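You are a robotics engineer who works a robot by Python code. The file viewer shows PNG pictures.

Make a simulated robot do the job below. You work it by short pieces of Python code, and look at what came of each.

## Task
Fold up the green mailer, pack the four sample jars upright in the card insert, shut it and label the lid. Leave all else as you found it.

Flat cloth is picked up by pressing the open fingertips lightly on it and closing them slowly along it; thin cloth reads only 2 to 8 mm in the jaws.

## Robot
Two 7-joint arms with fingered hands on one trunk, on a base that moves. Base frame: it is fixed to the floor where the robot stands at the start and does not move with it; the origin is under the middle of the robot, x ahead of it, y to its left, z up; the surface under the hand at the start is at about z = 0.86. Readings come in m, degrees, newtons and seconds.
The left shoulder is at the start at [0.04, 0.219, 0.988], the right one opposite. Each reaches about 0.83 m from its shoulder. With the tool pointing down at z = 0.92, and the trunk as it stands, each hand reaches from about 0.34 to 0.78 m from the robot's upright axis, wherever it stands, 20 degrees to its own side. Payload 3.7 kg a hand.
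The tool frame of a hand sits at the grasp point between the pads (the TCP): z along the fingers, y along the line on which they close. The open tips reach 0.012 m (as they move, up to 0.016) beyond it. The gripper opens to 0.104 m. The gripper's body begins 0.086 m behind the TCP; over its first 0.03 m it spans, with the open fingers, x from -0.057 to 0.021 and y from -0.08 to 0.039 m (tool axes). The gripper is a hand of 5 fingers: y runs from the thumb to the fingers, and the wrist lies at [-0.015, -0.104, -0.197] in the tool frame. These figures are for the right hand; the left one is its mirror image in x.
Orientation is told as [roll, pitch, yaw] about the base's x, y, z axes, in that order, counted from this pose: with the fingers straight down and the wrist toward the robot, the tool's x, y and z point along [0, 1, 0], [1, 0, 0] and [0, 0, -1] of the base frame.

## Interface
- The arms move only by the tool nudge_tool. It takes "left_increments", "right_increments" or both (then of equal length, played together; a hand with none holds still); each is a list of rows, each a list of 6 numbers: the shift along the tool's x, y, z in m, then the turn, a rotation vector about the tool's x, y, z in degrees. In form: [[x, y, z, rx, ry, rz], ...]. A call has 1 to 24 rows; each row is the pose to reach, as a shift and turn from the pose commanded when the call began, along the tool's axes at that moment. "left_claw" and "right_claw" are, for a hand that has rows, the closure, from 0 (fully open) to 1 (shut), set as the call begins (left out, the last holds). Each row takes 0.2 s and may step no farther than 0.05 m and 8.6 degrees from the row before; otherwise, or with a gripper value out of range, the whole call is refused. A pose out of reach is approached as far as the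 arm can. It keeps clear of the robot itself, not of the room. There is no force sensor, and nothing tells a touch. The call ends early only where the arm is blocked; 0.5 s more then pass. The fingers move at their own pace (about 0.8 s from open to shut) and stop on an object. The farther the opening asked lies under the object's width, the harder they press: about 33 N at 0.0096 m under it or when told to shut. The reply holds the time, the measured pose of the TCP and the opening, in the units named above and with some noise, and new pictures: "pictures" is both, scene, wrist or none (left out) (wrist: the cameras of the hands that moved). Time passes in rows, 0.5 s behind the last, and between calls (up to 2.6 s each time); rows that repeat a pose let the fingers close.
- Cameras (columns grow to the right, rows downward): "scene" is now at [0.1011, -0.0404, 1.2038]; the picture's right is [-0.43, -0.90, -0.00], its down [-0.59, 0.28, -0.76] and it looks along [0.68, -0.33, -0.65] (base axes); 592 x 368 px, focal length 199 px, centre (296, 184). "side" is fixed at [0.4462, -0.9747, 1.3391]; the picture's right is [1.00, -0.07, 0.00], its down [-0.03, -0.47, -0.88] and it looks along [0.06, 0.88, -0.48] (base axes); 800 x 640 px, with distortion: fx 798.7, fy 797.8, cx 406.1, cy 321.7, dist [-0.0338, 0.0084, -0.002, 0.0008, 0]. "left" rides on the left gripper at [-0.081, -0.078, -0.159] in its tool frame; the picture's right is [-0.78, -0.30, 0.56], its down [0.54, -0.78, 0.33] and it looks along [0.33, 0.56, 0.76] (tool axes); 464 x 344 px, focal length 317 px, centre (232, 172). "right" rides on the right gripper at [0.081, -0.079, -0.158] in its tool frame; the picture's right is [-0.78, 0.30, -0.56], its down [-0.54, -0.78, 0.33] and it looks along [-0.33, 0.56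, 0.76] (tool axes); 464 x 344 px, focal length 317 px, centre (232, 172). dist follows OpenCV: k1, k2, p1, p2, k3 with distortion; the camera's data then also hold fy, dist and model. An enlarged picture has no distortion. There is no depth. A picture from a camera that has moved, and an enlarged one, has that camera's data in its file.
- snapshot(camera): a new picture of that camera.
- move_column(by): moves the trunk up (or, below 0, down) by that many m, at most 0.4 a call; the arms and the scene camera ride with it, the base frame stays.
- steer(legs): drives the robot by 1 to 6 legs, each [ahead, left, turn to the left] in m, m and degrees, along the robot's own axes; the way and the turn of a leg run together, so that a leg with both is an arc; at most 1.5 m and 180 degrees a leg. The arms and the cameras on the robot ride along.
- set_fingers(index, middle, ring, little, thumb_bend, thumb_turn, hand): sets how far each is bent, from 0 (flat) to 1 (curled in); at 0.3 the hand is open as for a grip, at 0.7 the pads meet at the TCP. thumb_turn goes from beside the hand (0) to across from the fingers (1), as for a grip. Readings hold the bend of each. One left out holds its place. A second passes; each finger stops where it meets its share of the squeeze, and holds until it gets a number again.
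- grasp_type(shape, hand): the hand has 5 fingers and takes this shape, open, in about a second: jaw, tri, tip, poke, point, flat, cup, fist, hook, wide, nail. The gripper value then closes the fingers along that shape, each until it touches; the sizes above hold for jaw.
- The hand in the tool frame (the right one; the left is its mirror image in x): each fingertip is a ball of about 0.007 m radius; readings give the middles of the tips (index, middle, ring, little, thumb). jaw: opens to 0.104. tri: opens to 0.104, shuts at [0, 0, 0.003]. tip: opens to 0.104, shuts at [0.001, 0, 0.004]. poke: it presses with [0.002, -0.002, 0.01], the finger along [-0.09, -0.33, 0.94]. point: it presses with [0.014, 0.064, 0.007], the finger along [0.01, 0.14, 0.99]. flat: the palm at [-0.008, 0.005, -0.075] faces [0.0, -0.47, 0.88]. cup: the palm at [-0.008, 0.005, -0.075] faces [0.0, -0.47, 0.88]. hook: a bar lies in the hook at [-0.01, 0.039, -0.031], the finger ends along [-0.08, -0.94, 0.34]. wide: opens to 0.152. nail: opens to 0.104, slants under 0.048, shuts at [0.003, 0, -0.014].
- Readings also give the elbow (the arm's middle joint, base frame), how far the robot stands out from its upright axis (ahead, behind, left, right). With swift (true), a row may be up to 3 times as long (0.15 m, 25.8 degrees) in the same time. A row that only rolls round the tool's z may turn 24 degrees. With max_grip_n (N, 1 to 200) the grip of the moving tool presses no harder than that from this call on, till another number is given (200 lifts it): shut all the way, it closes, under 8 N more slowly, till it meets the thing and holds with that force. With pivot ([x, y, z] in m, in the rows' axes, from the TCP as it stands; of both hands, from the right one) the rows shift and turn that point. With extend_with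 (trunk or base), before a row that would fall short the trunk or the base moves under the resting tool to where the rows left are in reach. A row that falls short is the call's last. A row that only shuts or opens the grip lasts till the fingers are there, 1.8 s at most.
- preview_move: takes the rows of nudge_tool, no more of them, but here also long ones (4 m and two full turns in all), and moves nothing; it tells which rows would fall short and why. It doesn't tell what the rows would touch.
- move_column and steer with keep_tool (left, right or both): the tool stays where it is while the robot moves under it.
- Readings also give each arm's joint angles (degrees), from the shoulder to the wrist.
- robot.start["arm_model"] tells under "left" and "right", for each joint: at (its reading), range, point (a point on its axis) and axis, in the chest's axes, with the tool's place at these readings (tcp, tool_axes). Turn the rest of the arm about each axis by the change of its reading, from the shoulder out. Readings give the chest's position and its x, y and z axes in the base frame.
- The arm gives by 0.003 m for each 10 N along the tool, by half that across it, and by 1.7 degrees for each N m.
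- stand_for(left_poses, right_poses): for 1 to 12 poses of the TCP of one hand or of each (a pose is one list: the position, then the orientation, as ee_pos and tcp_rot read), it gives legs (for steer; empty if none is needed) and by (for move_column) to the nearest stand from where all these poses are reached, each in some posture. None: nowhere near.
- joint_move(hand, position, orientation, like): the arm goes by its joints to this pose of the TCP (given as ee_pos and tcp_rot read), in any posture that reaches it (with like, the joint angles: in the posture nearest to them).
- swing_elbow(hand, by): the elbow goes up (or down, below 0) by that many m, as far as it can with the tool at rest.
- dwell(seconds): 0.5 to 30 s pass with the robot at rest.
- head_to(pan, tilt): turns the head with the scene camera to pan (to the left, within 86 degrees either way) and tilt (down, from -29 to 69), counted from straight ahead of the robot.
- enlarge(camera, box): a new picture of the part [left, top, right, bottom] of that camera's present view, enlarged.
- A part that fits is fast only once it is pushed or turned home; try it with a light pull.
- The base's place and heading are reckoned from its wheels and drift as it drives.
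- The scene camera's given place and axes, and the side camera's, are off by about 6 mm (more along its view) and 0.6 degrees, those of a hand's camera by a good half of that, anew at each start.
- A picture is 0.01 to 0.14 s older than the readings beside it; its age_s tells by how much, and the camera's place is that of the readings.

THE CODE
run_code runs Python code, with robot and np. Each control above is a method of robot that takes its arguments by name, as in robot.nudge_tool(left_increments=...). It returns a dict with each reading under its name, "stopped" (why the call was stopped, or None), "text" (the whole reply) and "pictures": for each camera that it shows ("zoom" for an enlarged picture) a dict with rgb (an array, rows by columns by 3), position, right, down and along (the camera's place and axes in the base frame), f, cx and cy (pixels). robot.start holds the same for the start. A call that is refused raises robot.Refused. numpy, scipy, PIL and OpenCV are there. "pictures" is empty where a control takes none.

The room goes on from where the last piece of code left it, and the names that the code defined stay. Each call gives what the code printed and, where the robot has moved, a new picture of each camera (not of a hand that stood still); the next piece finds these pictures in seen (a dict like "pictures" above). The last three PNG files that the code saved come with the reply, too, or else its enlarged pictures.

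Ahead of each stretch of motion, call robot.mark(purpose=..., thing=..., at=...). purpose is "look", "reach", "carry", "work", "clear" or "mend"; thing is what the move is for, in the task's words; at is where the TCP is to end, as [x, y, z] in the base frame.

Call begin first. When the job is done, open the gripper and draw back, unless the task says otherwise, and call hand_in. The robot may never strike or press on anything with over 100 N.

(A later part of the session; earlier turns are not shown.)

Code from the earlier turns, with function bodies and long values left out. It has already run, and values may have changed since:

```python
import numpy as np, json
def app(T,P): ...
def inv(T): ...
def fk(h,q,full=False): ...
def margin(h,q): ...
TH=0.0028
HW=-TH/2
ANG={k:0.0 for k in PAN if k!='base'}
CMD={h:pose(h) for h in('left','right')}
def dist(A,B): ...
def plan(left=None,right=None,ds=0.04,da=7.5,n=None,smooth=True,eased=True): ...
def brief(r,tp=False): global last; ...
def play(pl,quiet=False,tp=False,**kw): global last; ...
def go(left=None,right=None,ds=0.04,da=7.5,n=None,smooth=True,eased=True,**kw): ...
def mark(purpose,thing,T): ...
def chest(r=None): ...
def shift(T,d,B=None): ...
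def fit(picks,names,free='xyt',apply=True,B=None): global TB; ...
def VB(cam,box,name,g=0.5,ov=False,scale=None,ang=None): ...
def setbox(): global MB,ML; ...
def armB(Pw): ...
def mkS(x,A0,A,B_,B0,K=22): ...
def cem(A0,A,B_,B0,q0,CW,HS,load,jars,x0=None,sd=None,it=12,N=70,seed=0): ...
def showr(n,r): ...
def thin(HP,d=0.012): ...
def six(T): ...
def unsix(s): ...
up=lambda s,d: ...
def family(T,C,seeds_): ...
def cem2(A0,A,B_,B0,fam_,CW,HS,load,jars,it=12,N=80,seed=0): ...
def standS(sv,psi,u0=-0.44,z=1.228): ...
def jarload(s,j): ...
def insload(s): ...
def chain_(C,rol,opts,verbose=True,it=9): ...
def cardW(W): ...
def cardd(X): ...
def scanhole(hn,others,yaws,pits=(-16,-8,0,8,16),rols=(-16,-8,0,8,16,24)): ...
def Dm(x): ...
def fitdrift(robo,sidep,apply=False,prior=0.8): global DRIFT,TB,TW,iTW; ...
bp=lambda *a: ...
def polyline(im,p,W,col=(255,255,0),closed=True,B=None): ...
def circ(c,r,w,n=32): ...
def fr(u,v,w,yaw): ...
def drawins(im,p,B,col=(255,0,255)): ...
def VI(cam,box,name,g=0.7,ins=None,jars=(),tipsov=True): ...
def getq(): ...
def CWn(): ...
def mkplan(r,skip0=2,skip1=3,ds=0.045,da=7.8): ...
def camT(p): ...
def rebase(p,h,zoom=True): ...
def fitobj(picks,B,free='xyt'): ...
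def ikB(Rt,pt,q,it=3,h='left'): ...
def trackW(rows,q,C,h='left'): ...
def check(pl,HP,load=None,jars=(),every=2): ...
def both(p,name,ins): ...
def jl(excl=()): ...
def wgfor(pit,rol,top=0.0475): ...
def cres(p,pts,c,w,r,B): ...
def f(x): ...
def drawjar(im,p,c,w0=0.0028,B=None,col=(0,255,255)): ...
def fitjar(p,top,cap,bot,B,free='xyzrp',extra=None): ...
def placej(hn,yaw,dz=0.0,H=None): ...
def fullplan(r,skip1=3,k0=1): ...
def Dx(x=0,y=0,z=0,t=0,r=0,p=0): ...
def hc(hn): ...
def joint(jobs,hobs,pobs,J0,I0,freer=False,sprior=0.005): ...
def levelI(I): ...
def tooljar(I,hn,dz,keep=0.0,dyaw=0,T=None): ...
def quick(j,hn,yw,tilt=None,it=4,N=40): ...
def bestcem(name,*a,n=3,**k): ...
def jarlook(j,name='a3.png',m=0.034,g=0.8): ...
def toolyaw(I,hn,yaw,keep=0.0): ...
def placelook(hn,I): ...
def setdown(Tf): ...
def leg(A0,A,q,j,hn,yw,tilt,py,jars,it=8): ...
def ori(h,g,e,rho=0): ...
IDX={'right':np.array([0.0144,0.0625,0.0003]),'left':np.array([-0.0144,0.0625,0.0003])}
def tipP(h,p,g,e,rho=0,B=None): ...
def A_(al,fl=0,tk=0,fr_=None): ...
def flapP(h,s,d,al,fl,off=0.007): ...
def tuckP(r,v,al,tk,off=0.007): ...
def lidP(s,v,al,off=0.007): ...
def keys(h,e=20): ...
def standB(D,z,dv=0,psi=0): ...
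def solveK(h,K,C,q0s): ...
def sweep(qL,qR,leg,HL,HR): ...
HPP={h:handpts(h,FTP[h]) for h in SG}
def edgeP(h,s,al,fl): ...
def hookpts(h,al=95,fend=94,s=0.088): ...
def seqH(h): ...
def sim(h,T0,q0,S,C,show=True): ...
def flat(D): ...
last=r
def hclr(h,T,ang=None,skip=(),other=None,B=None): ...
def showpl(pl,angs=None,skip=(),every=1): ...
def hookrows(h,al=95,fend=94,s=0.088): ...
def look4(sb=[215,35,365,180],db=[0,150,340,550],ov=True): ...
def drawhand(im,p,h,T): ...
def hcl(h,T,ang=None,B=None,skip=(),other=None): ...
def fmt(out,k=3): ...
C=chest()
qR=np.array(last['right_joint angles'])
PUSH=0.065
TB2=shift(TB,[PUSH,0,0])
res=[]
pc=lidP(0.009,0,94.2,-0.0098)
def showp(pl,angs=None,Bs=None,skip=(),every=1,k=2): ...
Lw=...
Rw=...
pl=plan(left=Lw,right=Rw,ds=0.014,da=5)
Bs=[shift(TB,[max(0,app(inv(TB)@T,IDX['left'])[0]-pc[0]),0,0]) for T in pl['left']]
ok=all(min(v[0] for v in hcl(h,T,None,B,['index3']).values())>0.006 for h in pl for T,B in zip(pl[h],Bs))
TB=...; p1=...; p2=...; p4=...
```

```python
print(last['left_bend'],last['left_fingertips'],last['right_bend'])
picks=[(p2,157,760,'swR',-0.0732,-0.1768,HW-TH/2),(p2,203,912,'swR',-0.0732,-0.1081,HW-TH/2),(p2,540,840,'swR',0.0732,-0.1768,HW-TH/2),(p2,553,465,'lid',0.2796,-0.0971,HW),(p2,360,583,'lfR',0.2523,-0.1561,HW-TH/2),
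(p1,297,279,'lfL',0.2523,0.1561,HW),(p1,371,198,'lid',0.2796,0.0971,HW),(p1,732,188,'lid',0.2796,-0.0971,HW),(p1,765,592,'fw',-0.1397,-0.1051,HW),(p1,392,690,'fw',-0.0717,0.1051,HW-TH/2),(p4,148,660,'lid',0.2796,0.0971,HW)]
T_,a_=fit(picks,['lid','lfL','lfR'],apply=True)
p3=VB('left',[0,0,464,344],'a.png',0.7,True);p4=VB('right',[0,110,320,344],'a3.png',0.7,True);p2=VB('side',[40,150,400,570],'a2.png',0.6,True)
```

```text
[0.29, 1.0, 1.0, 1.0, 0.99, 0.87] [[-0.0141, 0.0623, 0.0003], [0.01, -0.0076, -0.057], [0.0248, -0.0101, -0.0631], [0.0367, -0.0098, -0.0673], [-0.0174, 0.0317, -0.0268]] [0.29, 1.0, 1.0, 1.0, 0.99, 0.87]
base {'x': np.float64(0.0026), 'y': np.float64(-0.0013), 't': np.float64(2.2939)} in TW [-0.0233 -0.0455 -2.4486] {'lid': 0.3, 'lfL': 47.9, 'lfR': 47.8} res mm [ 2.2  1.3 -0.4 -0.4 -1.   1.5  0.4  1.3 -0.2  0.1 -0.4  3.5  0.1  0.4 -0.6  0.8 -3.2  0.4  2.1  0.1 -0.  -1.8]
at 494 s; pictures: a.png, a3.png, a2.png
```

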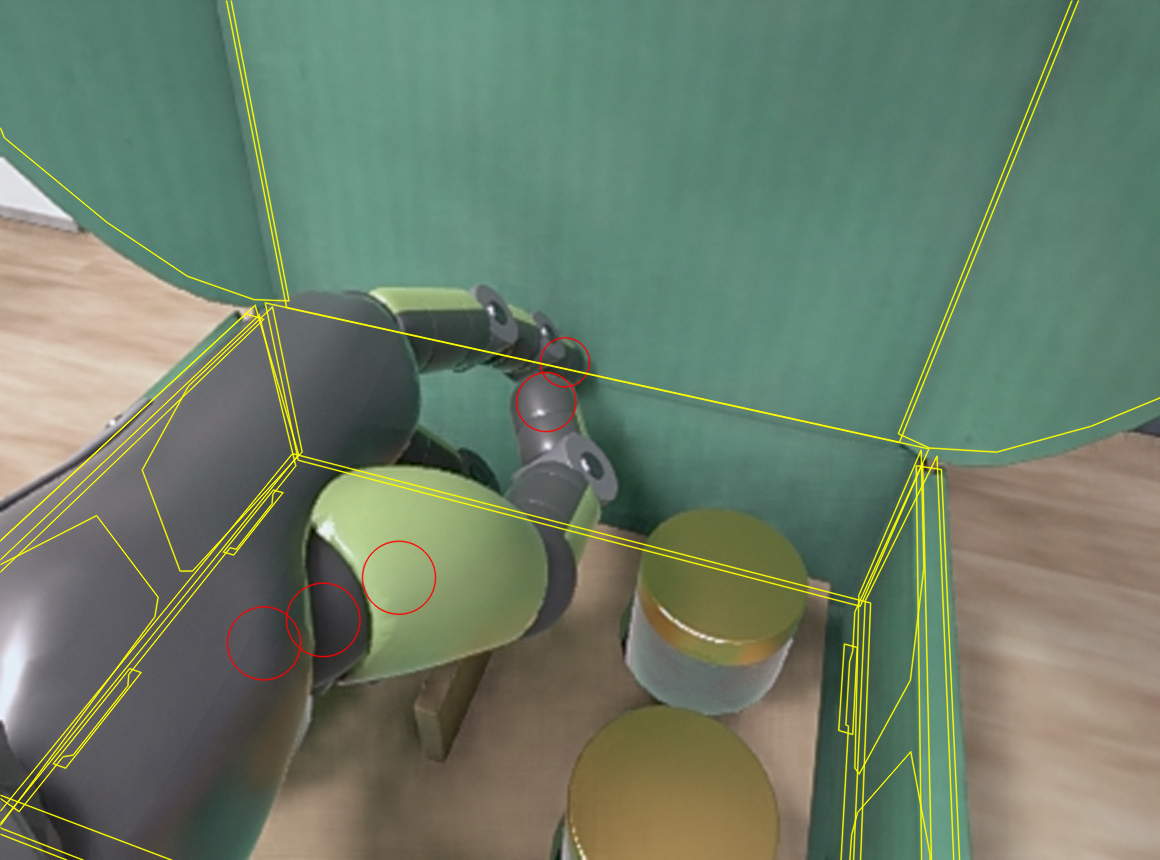

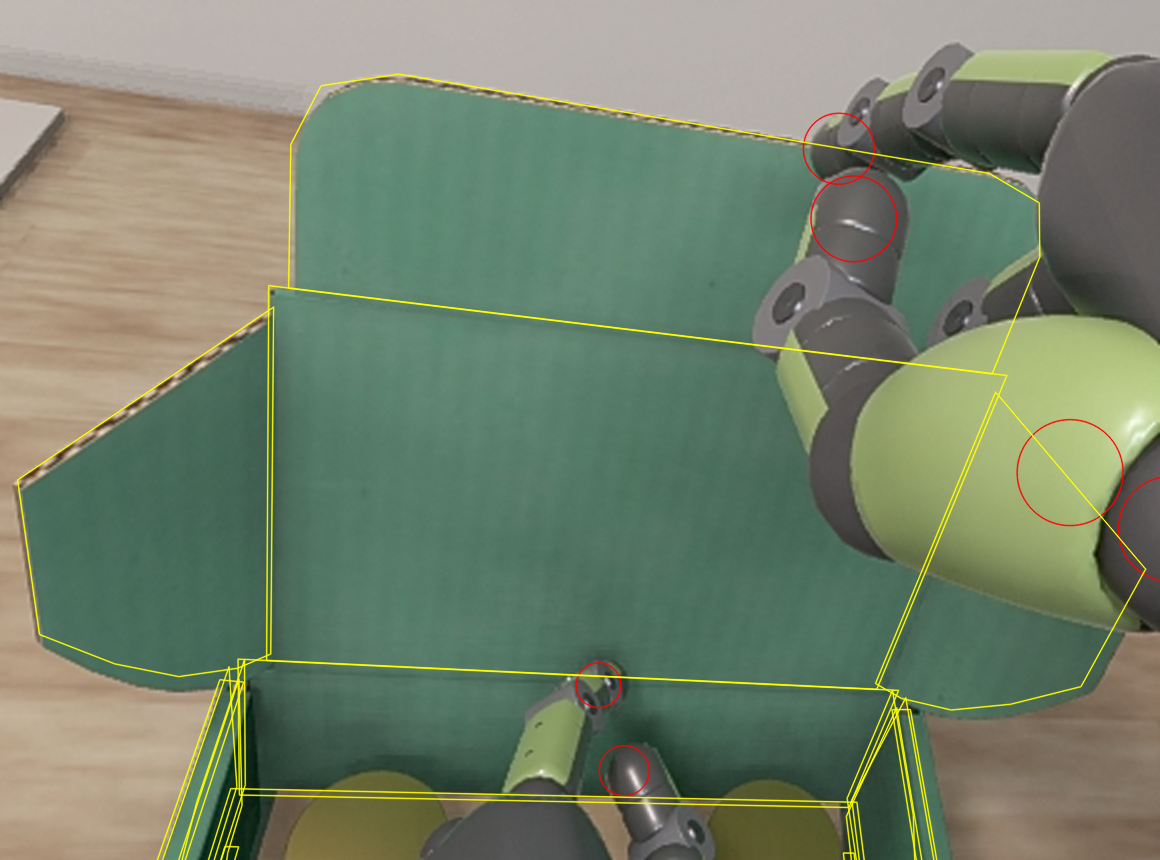

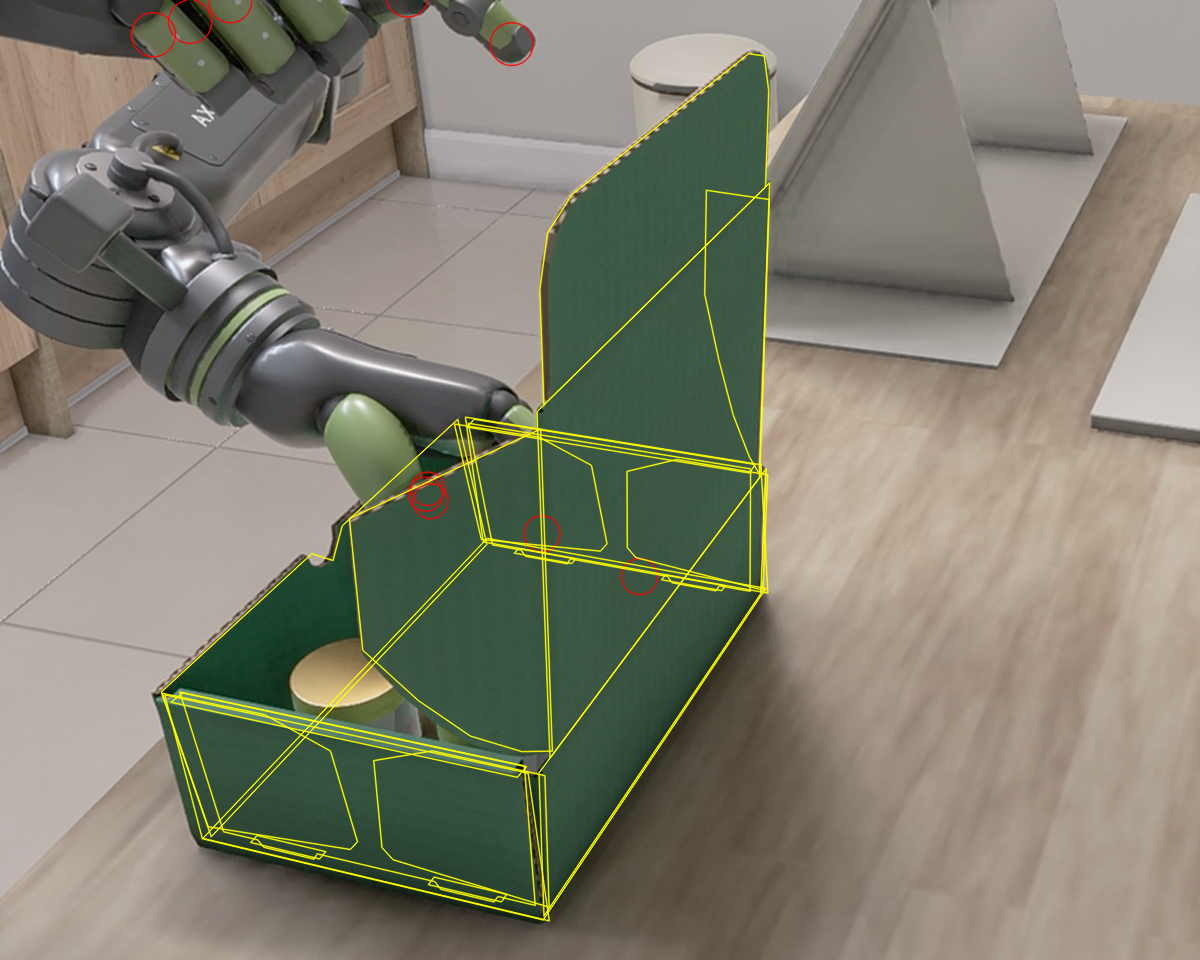

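```python
from scipy.optimize import brentq
setbox()
def tk_pose(h,tk,r,v,g,e,rho,gap,al=92):
    f=lambda off: hcl(h,tipP(h,tuckP(r,v,al,tk,off),g,e,rho),A_(al,47,tk))['tuck'][0]-gap
    off=0.035
    while f(off)>0 and off>0: off-=0.0005
    return tipP(h,tuckP(r,v,al,tk,off),g,e,rho),off
Ls=tipP('left',lidP(0.096,0.003,92.5,-0.0098),36,17,20)
Lw=[tipP('left',lidP(0.035,0.0,94,-0.018),40,40,16),tipP('left',lidP(0.08,0.002,94,-0.018),37,22,19),Ls]
R0,off=tk_pose('right',0,0.046,-0.005,30,60,38,0.004,94.7);print(off)
Rw=[tipP('right',[0.085,-0.012,0.290],33,58,40),tipP('right',app(inv(TB)@R0,IDX['right'])+[0.002,0,0.018],31,60,38),R0]
plA=plan(left=Lw,right=Rw,ds=0.014,da=4.5);Q=showp(plA)
sv=dict(CMD);CMD['left']=plA['left'][-1];CMD['right']=plA['right'][-1]
TK=[10,25,40,55,70,85,100,112];Rf=[]
for tk in TK:
    T,off=tk_pose('right',tk,0.046,-0.005,30,np.interp(tk,[0,55,112],[60,54,40]),38,0,92);Rf.append(T);print(tk,round(off,4),np.round(app(inv(TB)@T,IDX['right']),3),fmt(hcl('right',T,A_(92,47,tk),None,['index3','index2'],('left',Ls))),'|',fmt(hcl('left',Ls,A_(92,47,tk),None,['index3'])))
plB=plan(right=Rf,ds=0.011,da=4.5);print(len(plB['right']));print([round(margin('right',q).min()) for q in trackW(plB['right'],Q['right'][-1],chest(),'right')])
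CMD.update(sv)
```

```text
0.035
0 l [ 0.067 -0.001  0.082] mg40 J6 -73 lid:index3+3 bw:index3+11 | r [ 0.052 -0.019  0.293] mg24 J6 -91 tuck:index3+40 HAND:little2+68 | 
1 l [ 0.065 -0.001  0.094] mg38 J6 -75 lid:index3+6 jar:little1+18 | r [ 0.065 -0.016  0.292] mg25 J6 -90 tuck:index3+29 HAND:flange+70 | 
2 l [ 0.063 -0.     0.104] mg35 J6 -76 lid:index3+8 jar:little1+24 | r [ 0.077 -0.013  0.291] mg27 J6 -88 tuck:index3+21 HAND:flange+73 | 
3 l [0.063 0.    0.114] mg32 J6 -76 lid:index3+10 jar:little1+29 | r [ 0.09  -0.011  0.289] mg27 J6 -87 tuck:index3+15 lid:index3+77 | 
4 l [0.063 0.    0.123] mg30 J6 -75 lid:index3+11 fw:palm+32 | r [ 0.105 -0.009  0.286] mg26 J6 -84 tuck:index3+14 lid:index3+75 | 
5 l [0.064 0.001 0.132] mg27 J6 -75 lid:index3+10 fw:palm+33 | r [ 0.119 -0.007  0.28 ] mg24 J6 -82 tuck:index3+19 lid:index3+73 | 
6 l [0.065 0.002 0.141] mg25 J6 -74 lid:index3+10 fw:palm+34 | r [ 0.129 -0.005  0.272] mg23 J6 -80 tuck:thumb3+12 lid:ring1+63 | 
7 l [0.068 0.002 0.151] mg23 J6 -73 lid:index3+8 fw:palm+37 | r [ 0.131 -0.005  0.264] mg22 J6 -80 tuck:thumb3+3 lid:ring1+55 | 
8 l [0.071 0.003 0.159] mg22 J6 -72 lid:index3+5 fw:palm+39 | r [ 0.13  -0.005  0.254] mg23 J6 -80 tuck:thumb3-6 lid:ring1+46 | 
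9 l [0.073 0.003 0.163] mg21 J6 -72 lid:index3+3 tuck:index3+38 | r [ 0.129 -0.005  0.249] mg23 J6 -80 tuck:thumb3-7 lid:ring1+42 | 
{'left': array([ 69,  16, -81,  89, -17, -72, 151]), 'right': array([ 84,   0, -52,  63,  18, -80,  74])}
10 0.035 [ 0.112 -0.005  0.257] tuck:thumb3-4 lid:middle1+53 HAND:wrist+69 | lid:index2+14 tuck:index2+39 fw:palm+41
25 0.0145 [ 0.079 -0.005  0.255] tuck:thumb3+9 HAND:flange+57 lid:thumb3+67 | lid:index2+14 tuck:index2+39 fw:palm+41
40 0.0095 [ 0.063 -0.005  0.249] tuck:thumb3+13 HAND:flange+39 lid:thumb3+72 | lid:index2+14 tuck:index2+39 fw:palm+41
55 0.0065 [ 0.051 -0.005  0.24 ] tuck:thumb3+15 HAND:flange+22 lid:thumb3+76 | lid:index2+14 tuck:index2+38 fw:palm+41
70 0.0065 [ 0.043 -0.005  0.231] HAND:flange-0 tuck:thumb3+17 lid:thumb3+78 | lid:index2+14 tuck:index2+38 fw:palm+41
85 0.0065 [ 0.038 -0.005  0.22 ] HAND:flange-22 tuck:thumb3+19 lid:index1+77 | lid:index2+14 tuck:index1+34 fw:palm+41
100 0.0065 [ 0.036 -0.005  0.208] HAND:flange-39 tuck:thumb3+22 lid:index1+75 | lid:index2+14 tuck:index1+19 fw:palm+41
112 0.0065 [ 0.037 -0.005  0.198] HAND:flange-34 tuck:thumb3+25 lid:index1+73 | tuck:index1+7 lid:index2+14 fw:palm+41
14
[23, 24, 25, 26, 26, 25, 24, 24, 25, 27, 29, 31, 33, 34]
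at 494 s; pictures: none, as the robot has not moved
```

```python
def tk_pose(h,tk,r,v,g,e,rho,gap,al=92):
    sk=[n for n in set(HPP[h][2]) if n not in('index2','index3')]
    f=lambda off: hcl(h,tipP(h,tuckP(r,v,al,tk,off),g,e,rho),A_(al,47,tk),None,sk)['tuck'][0]-gap
    off=0.03
    while f(off)>0 and off>0: off-=0.0005
    return tipP(h,tuckP(r,v,al,tk,off),g,e,rho),off
C=chest();qL=np.array(last['left_joint angles']);qR=np.array(last['right_joint angles'])
def hh(TL,TR):
    P1,R1,_=HPP['left'];P2,R2,_=HPP['right'];return (np.linalg.norm(app(TL,P1)[:,None]-app(TR,P2)[None],axis=2)-R2-R1[:,None]).min()
def armc(qL,qR,C):
    def seg(h,q):
        J=fk(h,q,True)[1];pts=[J[3]+(J[5]-J[3])*t for t in np.linspace(0,1,12)];return app(C,np.array(pts))
    return seg('left',qL),seg('right',qR)
res=[]
for gl,el,rl in[(45,16,20),(52,16,20),(45,16,35),(52,16,30),(52,12,20)]:
  Ls=tipP('left',lidP(0.096,0.006,92.5,-0.0098),gl,el,rl);oL=sim('left',CMD['left'],qL,[('a',Ls)],C,False)
  cl=hcl('left',Ls,A_(92,47,112),None,['index3'])
  for gr,er,rr in[(40,42,38),(45,50,38),(50,42,35),(50,50,30),(40,52,38)]:
    Ts=[tipP('right',tuckP(0.046,-0.008,92,tk),gr,np.interp(tk,[0,55,112],[60,55,er]),rr) for tk in(55,70,85,100,112)]
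    print(gl,el,rl,'|',gr,er,rr,'hh %.0f'%(1e3*min(hh(Ls,T) for T in Ts)),'mgL %.0f J6 %.0f'%(oL[0][2],oL[0][4]),fmt(cl,2))
```

```text
45 16 20 | 40 42 38 hh 13 mgL 22 J6 59 tuck:index1+7 lid:index2+13
45 16 20 | 45 50 38 hh 23 mgL 22 J6 59 tuck:index1+7 lid:index2+13
45 16 20 | 50 42 35 hh 23 mgL 22 J6 59 tuck:index1+7 lid:index2+13
45 16 20 | 50 50 30 hh 23 mgL 22 J6 59 tuck:index1+7 lid:index2+13
45 16 20 | 40 52 38 hh 14 mgL 22 J6 59 tuck:index1+7 lid:index2+13
52 16 20 | 40 42 38 hh 25 mgL 23 J6 49 tuck:index1+7 lid:index2+12
52 16 20 | 45 50 38 hh 25 mgL 23 J6 49 tuck:index1+7 lid:index2+12
52 16 20 | 50 42 35 hh 25 mgL 23 J6 49 tuck:index1+7 lid:index2+12
52 16 20 | 50 50 30 hh 25 mgL 23 J6 49 tuck:index1+7 lid:index2+12
52 16 20 | 40 52 38 hh 25 mgL 23 J6 49 tuck:index1+7 lid:index2+12
45 16 35 | 40 42 38 hh 31 mgL 22 J6 50 tuck:index1+11 lid:index2+13
45 16 35 | 45 50 38 hh 31 mgL 22 J6 50 tuck:index1+11 lid:index2+13
45 16 35 | 50 42 35 hh 31 mgL 22 J6 50 tuck:index1+11 lid:index2+13
45 16 35 | 50 50 30 hh 31 mgL 22 J6 50 tuck:index1+11 lid:index2+13
45 16 35 | 40 52 38 hh 31 mgL 22 J6 50 tuck:index1+11 lid:index2+13
52 16 30 | 40 42 38 hh 30 mgL 22 J6 42 tuck:index1+10 lid:index2+11
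52 16 30 | 45 50 38 hh 30 mgL 22 J6 42 tuck:index1+10 lid:index2+11
52 16 30 | 50 42 35 hh 30 mgL 22 J6 42 tuck:index1+10 lid:index2+11
52 16 30 | 50 50 30 hh 30 mgL 22 J6 42 tuck:index1+10 lid:index2+11
52 16 30 | 40 52 38 hh 30 mgL 22 J6 42 tuck:index1+10 lid:index2+11
52 12 20 | 40 42 38 hh 27 mgL 21 J6 46 tuck:index1+11 lid:index2+12
52 12 20 | 45 50 38 hh 27 mgL 21 J6 46 tuck:index1+11 lid:index2+12
52 12 20 | 50 42 35 hh 27 mgL 21 J6 46 tuck:index1+11 lid:index2+12
52 12 20 | 50 50 30 hh 27 mgL 21 J6 46 tuck:index1+11 lid:index2+12
52 12 20 | 40 52 38 hh 27 mgL 21 J6 46 tuck:index1+11 lid:index2+12
at 494 s; pictures: none, as the robot has not moved
```

```python
Ls=tipP('left',lidP(0.096,0.005,92.5,-0.0098),50,16,28)
Lw=[tipP('left',lidP(0.035,0.0,94,-0.016),44,40,18),tipP('left',lidP(0.08,0.003,94,-0.016),48,22,25),Ls]
R0,off=tk_pose('right',0,0.048,-0.007,38,61,38,0.004,94.7);print(off)
Rw=[tipP('right',[0.085,-0.013,0.288],37,58,40),tipP('right',app(inv(TB)@R0,IDX['right'])+[0.001,0,0.016],38,60,38),R0]
plA=plan(left=Lw,right=Rw,ds=0.014,da=4.5);Q=showp(plA)
sv=dict(CMD);CMD['left']=plA['left'][-1];CMD['right']=plA['right'][-1]
TK=[10,25,40,55,70,85,100,112];Rf=[]
for tk in TK:
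    T,off=tk_pose('right',tk,0.046,-0.007,np.interp(tk,[0,70],[38,44]),np.interp(tk,[0,55,112],[61,56,46]),38,0,92);Rf.append(T);print(tk,round(off,4),np.round(app(inv(TB)@T,IDX['right']),3),fmt(hcl('right',T,A_(92,47,tk),None,['index3','index2'],('left',Ls))),'|',fmt(hcl('left',Ls,A_(92,47,tk),None,['index3'])))
plB=plan(right=Rf,ds=0.011,da=4.5);print(len(plB['right']));QB=trackW(plB['right'],Q['right'][-1],chest(),'right');print([round(margin('right',q).min()) for q in QB],np.round(QB[-1]))
CMD.update(sv)
```

```text
0.03
0 l [ 0.068 -0.001  0.083] mg41 J6 -72 lid:index3+3 bw:index3+12 | r [ 0.052 -0.02   0.293] mg25 J6 -90 tuck:index3+40 HAND:little2+70 | 
1 l [ 0.066 -0.     0.096] mg40 J6 -71 lid:index3+5 jar:little1+18 | r [ 0.064 -0.017  0.291] mg27 J6 -88 tuck:index3+30 HAND:flange+72 | 
2 l [0.065 0.    0.107] mg37 J6 -69 lid:index3+7 jar:little1+23 | r [ 0.075 -0.015  0.29 ] mg29 J6 -86 tuck:index3+21 lid:index3+78 | 
3 l [0.065 0.    0.117] mg35 J6 -66 lid:index3+8 jar:little1+27 | r [ 0.087 -0.013  0.288] mg30 J6 -84 tuck:index3+14 lid:index3+75 | 
4 l [0.066 0.001 0.126] mg32 J6 -63 lid:index3+8 jar:little2+30 | r [ 0.099 -0.011  0.284] mg29 J6 -82 tuck:index3+11 lid:index3+73 | 
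5 l [0.067 0.002 0.135] mg30 J6 -60 lid:index3+8 fw:palm+32 | r [ 0.113 -0.009  0.279] mg27 J6 -80 tuck:index3+14 lid:index3+70 | 
6 l [0.068 0.003 0.144] mg27 J6 -56 lid:index3+7 fw:palm+32 | r [ 0.123 -0.007  0.273] mg26 J6 -78 tuck:thumb3+14 lid:ring1+64 | 
7 l [0.07  0.004 0.153] mg25 J6 -52 lid:index3+6 fw:palm+31 | r [ 0.125 -0.007  0.265] mg26 J6 -78 tuck:thumb3+6 lid:ring1+57 | 
8 l [0.072 0.005 0.16 ] mg23 J6 -49 lid:index3+4 fw:flange+29 | r [ 0.125 -0.007  0.256] mg26 J6 -78 tuck:thumb3-1 lid:ring1+49 | 
9 l [0.073 0.005 0.163] mg22 J6 -47 lid:index3+3 fw:flange+27 | r [ 0.124 -0.007  0.251] mg26 J6 -78 tuck:thumb3-1 lid:ring1+46 | 
{'left': array([ 65,  27, -78,  92, -26, -47, 150]), 'right': array([ 82,   3, -48,  67,  24, -78,  65])}
10 0.0195 [ 0.097 -0.007  0.255] tuck:thumb3+7 lid:middle1+59 lfR:little1+79 | lid:index2+12 fw:flange+27 stL:palm+37
25 0.0135 [ 0.078 -0.007  0.254] tuck:thumb3+11 lid:thumb3+68 HAND:index3+78 | lid:index2+12 fw:flange+27 stL:palm+37
40 0.0085 [ 0.062 -0.007  0.248] tuck:thumb3+14 HAND:index3+72 lid:thumb3+73 | lid:index2+12 fw:flange+27 stL:palm+37
55 0.0065 [ 0.051 -0.007  0.24 ] tuck:thumb3+16 HAND:index3+65 lid:index1+77 | lid:index2+12 fw:flange+27 stL:palm+37
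70 0.0065 [ 0.043 -0.007  0.231] tuck:thumb3+18 HAND:index3+57 lid:index1+76 | lid:index2+12 fw:flange+27 stL:palm+37
85 0.0065 [ 0.038 -0.007  0.22 ] tuck:thumb3+20 HAND:index3+48 lid:index1+74 | lid:index2+12 fw:flange+27 tuck:index2+35
100 0.0065 [ 0.036 -0.007  0.208] tuck:thumb3+24 HAND:index3+36 lid:index1+71 | lid:index2+12 tuck:index1+22 fw:flange+27
112 0.0065 [ 0.037 -0.007  0.198] tuck:thumb3+27 HAND:index3+27 lid:index1+68 | tuck:index1+10 lid:index2+12 fw:flange+27
14
[27, 28, 29, 30, 32, 31, 31, 32, 34, 36, 38, 40, 40, 40] [ 59.  17. -48. 103.  13. -71.  78.]
at 494 s; pictures: none, as the robot has not moved
```

```python
R0,off=tk_pose('right',0,0.053,-0.007,38,62,38,0.003,94.7);print(off)
Rw=[tipP('right',[0.085,-0.013,0.287],37,59,40),tipP('right',app(inv(TB)@R0,IDX['right'])+[-0.002,0,0.014],38,61,38),R0]
plA=plan(left=Lw,right=Rw,ds=0.014,da=4.5);Q=showp(plA)
TK=[10,25,40,55,70,85,100,112];Rf=[]
for tk in TK:
    T,off=tk_pose('right',tk,np.interp(tk,[0,25],[0.051,0.046]),-0.007,np.interp(tk,[0,70],[38,44]),np.interp(tk,[0,55,112],[62,56,46]),38,0,92);Rf.append(T)
ok=all(min(v[0] for v in hcl('right',T).values())>0.002 for T in plA['right']);print(ok)
if ok:
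    mark('reach','tuck flap of the lid',R0);play(plA,quiet=True)
    mark('work','fold the tuck flap',Rf[-1]);go(right=Rf,ds=0.011,da=4.5)
    ANG.update(A_(92,47,112));p1,p2,p3,p4=look4([225,25,365,165],[40,130,400,560])
```

```text
0.023499999999999993
0 l [ 0.068 -0.001  0.083] mg41 J6 -72 lid:index3+3 bw:index3+12 | r [ 0.051 -0.02   0.293] mg24 J6 -91 tuck:index3+41 HAND:little2+70 | 
1 l [ 0.066 -0.     0.096] mg40 J6 -71 lid:index3+5 jar:little1+18 | r [ 0.062 -0.018  0.291] mg26 J6 -89 tuck:index3+32 HAND:flange+73 | 
2 l [0.065 0.    0.107] mg37 J6 -69 lid:index3+7 jar:little1+23 | r [ 0.072 -0.016  0.29 ] mg28 J6 -87 tuck:index3+23 lid:index3+78 | 
3 l [0.065 0.    0.117] mg35 J6 -66 lid:index3+8 jar:little1+27 | r [ 0.082 -0.014  0.288] mg29 J6 -86 tuck:index3+16 lid:index3+75 | 
4 l [0.066 0.001 0.126] mg32 J6 -63 lid:index3+8 jar:little2+30 | r [ 0.092 -0.012  0.285] mg29 J6 -84 tuck:index3+11 lid:index3+73 | 
5 l [0.067 0.002 0.135] mg30 J6 -60 lid:index3+8 fw:palm+32 | r [ 0.103 -0.009  0.281] mg28 J6 -82 tuck:index3+9 lid:index3+70 | 
6 l [0.068 0.003 0.144] mg27 J6 -56 lid:index3+7 fw:palm+32 | r [ 0.113 -0.008  0.275] mg27 J6 -81 tuck:index3+12 lid:index3+67 | 
7 l [0.07  0.004 0.153] mg25 J6 -52 lid:index3+6 fw:palm+31 | r [ 0.117 -0.007  0.269] mg26 J6 -80 tuck:index2+10 lid:index3+62 | 
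8 l [0.072 0.005 0.16 ] mg23 J6 -49 lid:index3+4 fw:flange+29 | r [ 0.118 -0.007  0.261] mg26 J6 -80 tuck:index2+5 lid:index3+55 | 
9 l [0.073 0.005 0.163] mg22 J6 -47 lid:index3+3 fw:flange+27 | r [ 0.118 -0.007  0.257] mg26 J6 -80 tuck:index2+3 lid:index3+51 | 
{'left': array([ 65,  27, -78,  92, -26, -47, 150]), 'right': array([ 83,   3, -48,  68,  24, -80,  64])}
True
Traceback (most recent call last):
  File "code18", line 57, in play
    if not quiet: brief(r,tp)
                  ~~~~~^^^^^^
  File "code18", line 41, in brief
    T=inv(TB)@pose(h,r);e=err(h,r)
              ~~~~^^^^^
  File "code9", line 8, in pose
    T=np.eye(4);T[:3,:3]=rpy2R(rd[h+'_tcp_rot']);T[:3,3]=rd[h+'_ee_pos'];return T
                         ~~~~~^^^^^^^^^^^^^^^^^^
  File "code9", line 3, in rpy2R
    def rpy2R(rpy): return Rot.from_euler('xyz',rpy,degrees=True).as_matrix()@R0
                           ~~~~~~~~~~~~~~~~~~~~~~~~~~~~~~~~~~~~~~~~~~~~~~~~~~^~~
ValueError: matmul: Input operand 1 has a mismatch in its core dimension 0, with gufunc signature (n?,k),(k,m?)->(n?,m?) (size 4 is different from 3)
at 500 s; pictures: scene, right, left, side
```

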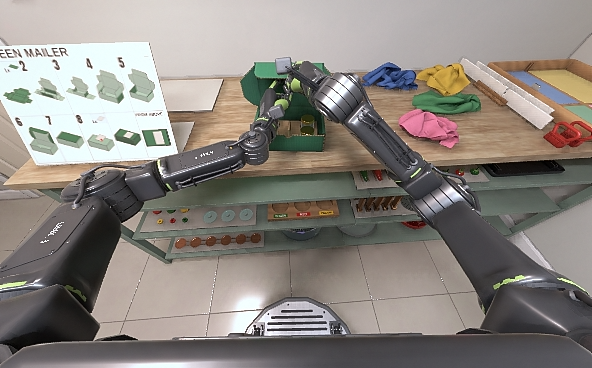

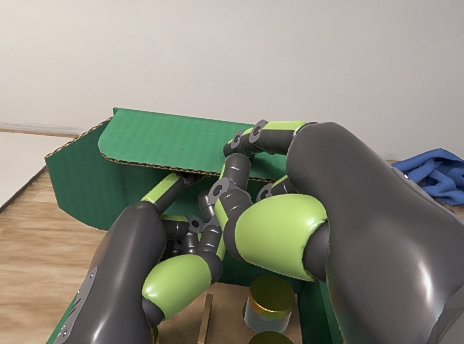

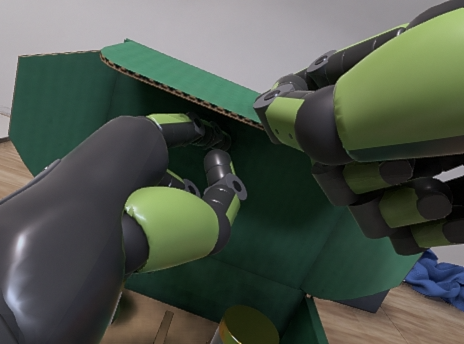

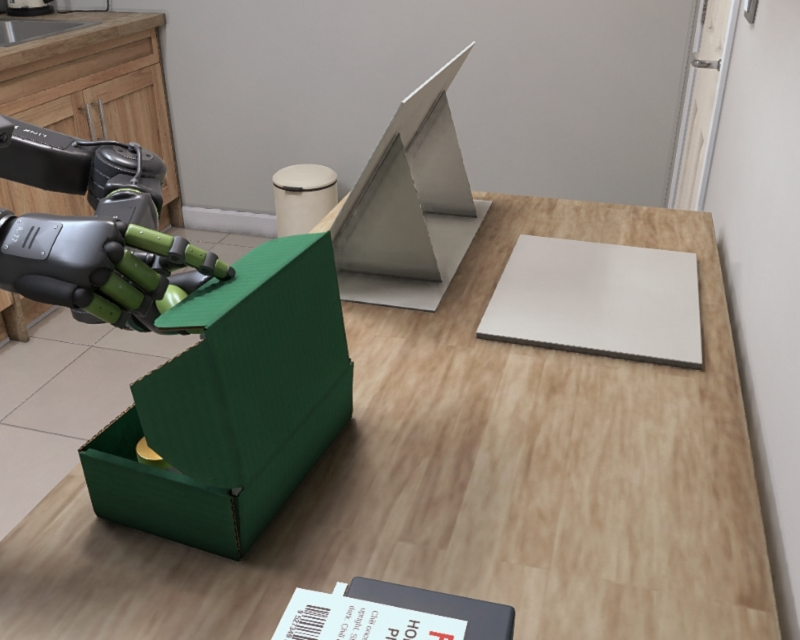

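```python
R0=np.array([[0,1,0],[1,0,0],[0,0,-1.]]).T
brief(last)
ANG.update(A_(85,47,105));p1,p2,p3,p4=look4([225,35,365,165],[60,200,400,580])
```

```text
t=500.0 stop=None chest z 1.103
 left [ 0.0262 -0.0177  0.1229] rpy [-71.8 -26.8  31.4] err(mm,deg) [-2.5 -0.7  0.4] [ 0.1  0.1 -0.2] gap 0.0000 point q [ 68.  28. -81.  93. -25. -48. 152.] elb [-0.31  0.35  0.13]
 right [-0.0193 -0.0015  0.1673] rpy [ 37.6 -25.8 -16.6] err(mm,deg) [-1.9  1.5  3.9] [ 0.1 -0.5  0.2] gap 0.0962 point q [ 59.  16. -47. 104.  12. -72.  77.] elb [-0.33 -0.29  0.09]
at 500 s; pictures: a3.png, a1.png, a2.png
```

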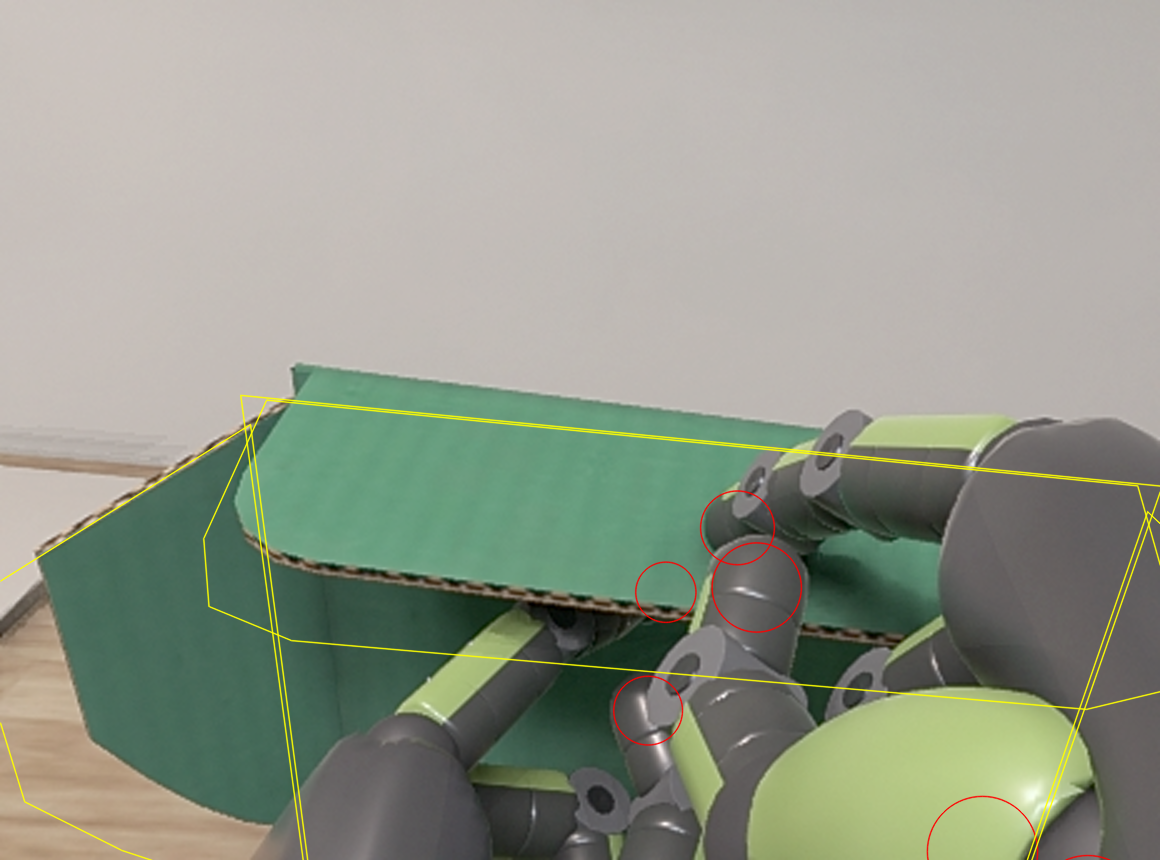

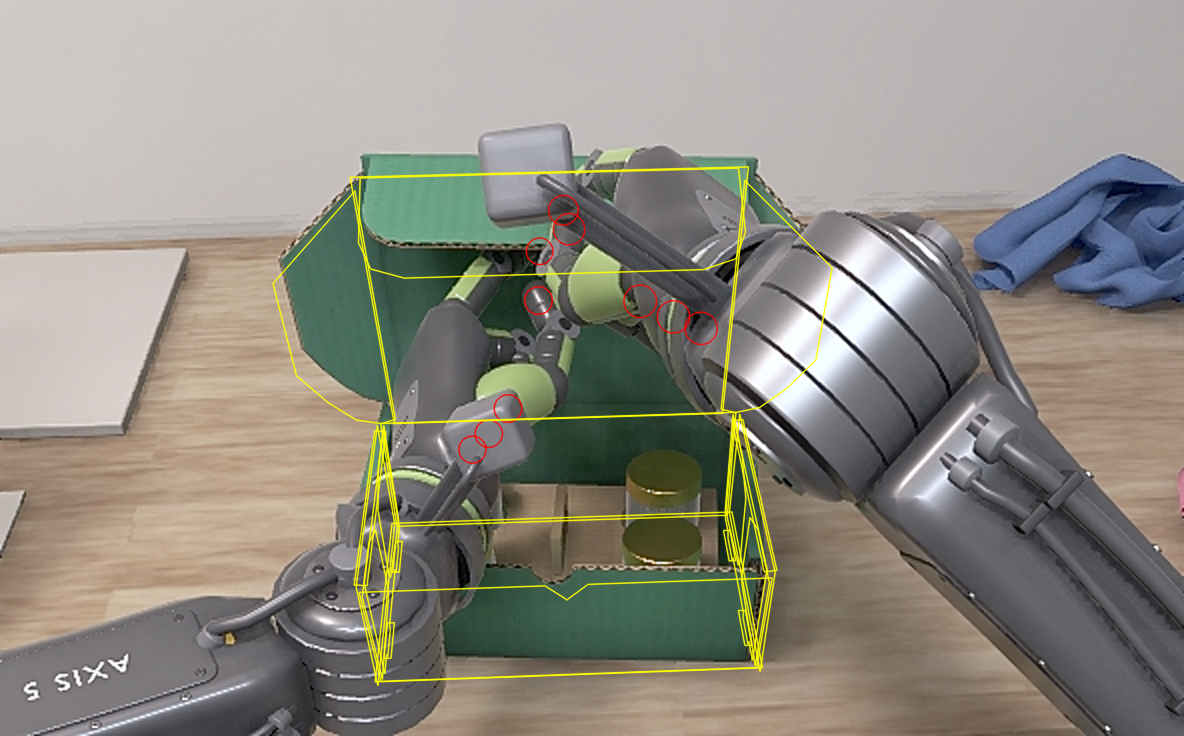

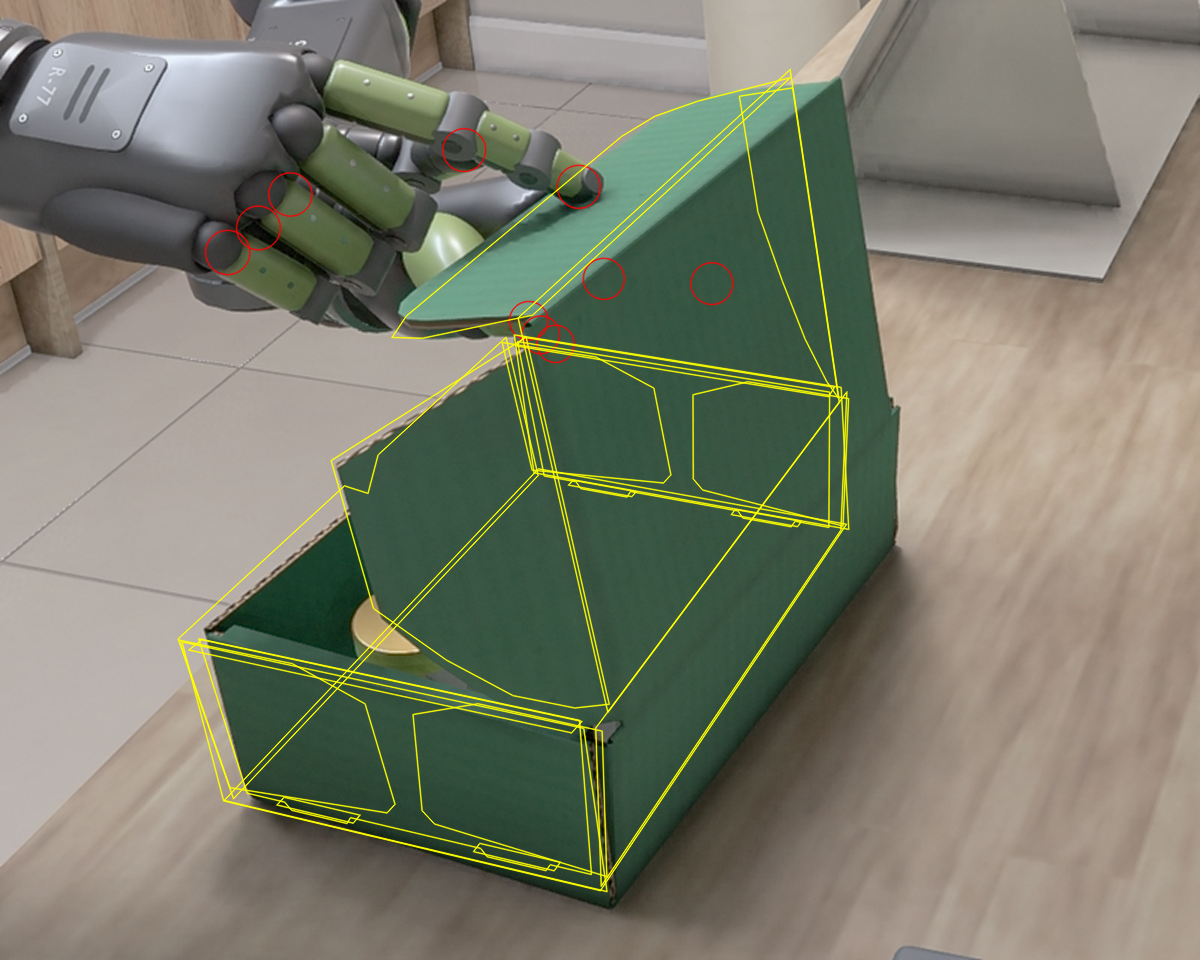

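```python
o_=HW-TH/2
picks=[(p2,205,632,'swR',-0.0732,-0.1768,o_),(p2,600,742,'swR',0.0732,-0.1768,o_),(p2,610,905,'swR',0.0732,-0.1081,o_),(p2,898,408,'bw',0.1399,0.1051,o_),(p2,838,78,'lid',0.2796,0.0971,o_),(p2,530,322,'lid',0.2796,-0.0971,HW),(p2,338,462,'lfR',0.2523,-0.1561,HW),
(p1,362,156,'lid',0.2796,0.0971,o_),(p1,757,158,'lid',0.2796,-0.0971,o_),(p1,280,262,'lfL',0.2523,0.1561,HW),(p1,762,567,'fw',-0.1397,-0.1051,HW),(p4,293,366,'lid',0.2796,0.0971,o_),(p4,35,553,'lfL',0.2523,0.1561,HW),(p4,90,738,'lfL',0.2022,0.1561,HW),(p4,322,568,'tuck',0.3416,0.0707,HW),(p1,405,243,'tuck',0.3416,0.0707,HW)]
T_,a_=fit(picks,['lid','lfL','lfR','tuck'],apply=True);setbox();print(ANG)
p3=VB('left',[0,0,464,344],'a.png',0.7,True);p4=VB('right',[0,60,340,344],'a3.png',0.7,True);p2=VB('side',[60,200,400,580],'a2.png',0.6,True)
```

```text
base {'x': np.float64(0.0144), 'y': np.float64(-0.0003), 't': np.float64(-3.8492)} in TW [-0.009  -0.0464 -6.2978] {'lid': 10.9, 'lfL': 46.9, 'lfR': 51.6, 'tuck': 97.3} res mm [-0.2  3.1 -2.7  1.9  1.4  2.5  0.   0.2  0.5  0.8  0.5  1.7  0.1  0.   0.6  1.  -1.2  0.5  0.5  0.2 -1.1  1.8  0.9 -0.2 -0.5  0.  -1.2  0.2 -1.  -1.1 -0.2  1.3]
{'fw': np.float64(84.94468949776572), 'bw': 85, 'lid': np.float64(10.92975569831007), 'tuck': np.float64(97.3161457410359), 'feL': 90, 'beL': 90, 'swL': 90, 'stL': 96, 'iwL': 84, 'lfL': np.float64(46.910912674609676), 'feR': 90, 'beR': 90, 'swR': np.float64(89.75040218202484), 'stR': 96, 'iwR': 84, 'lfR': np.float64(51.586298112873344)}
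at 500 s; pictures: a.png, a3.png, a2.png
```

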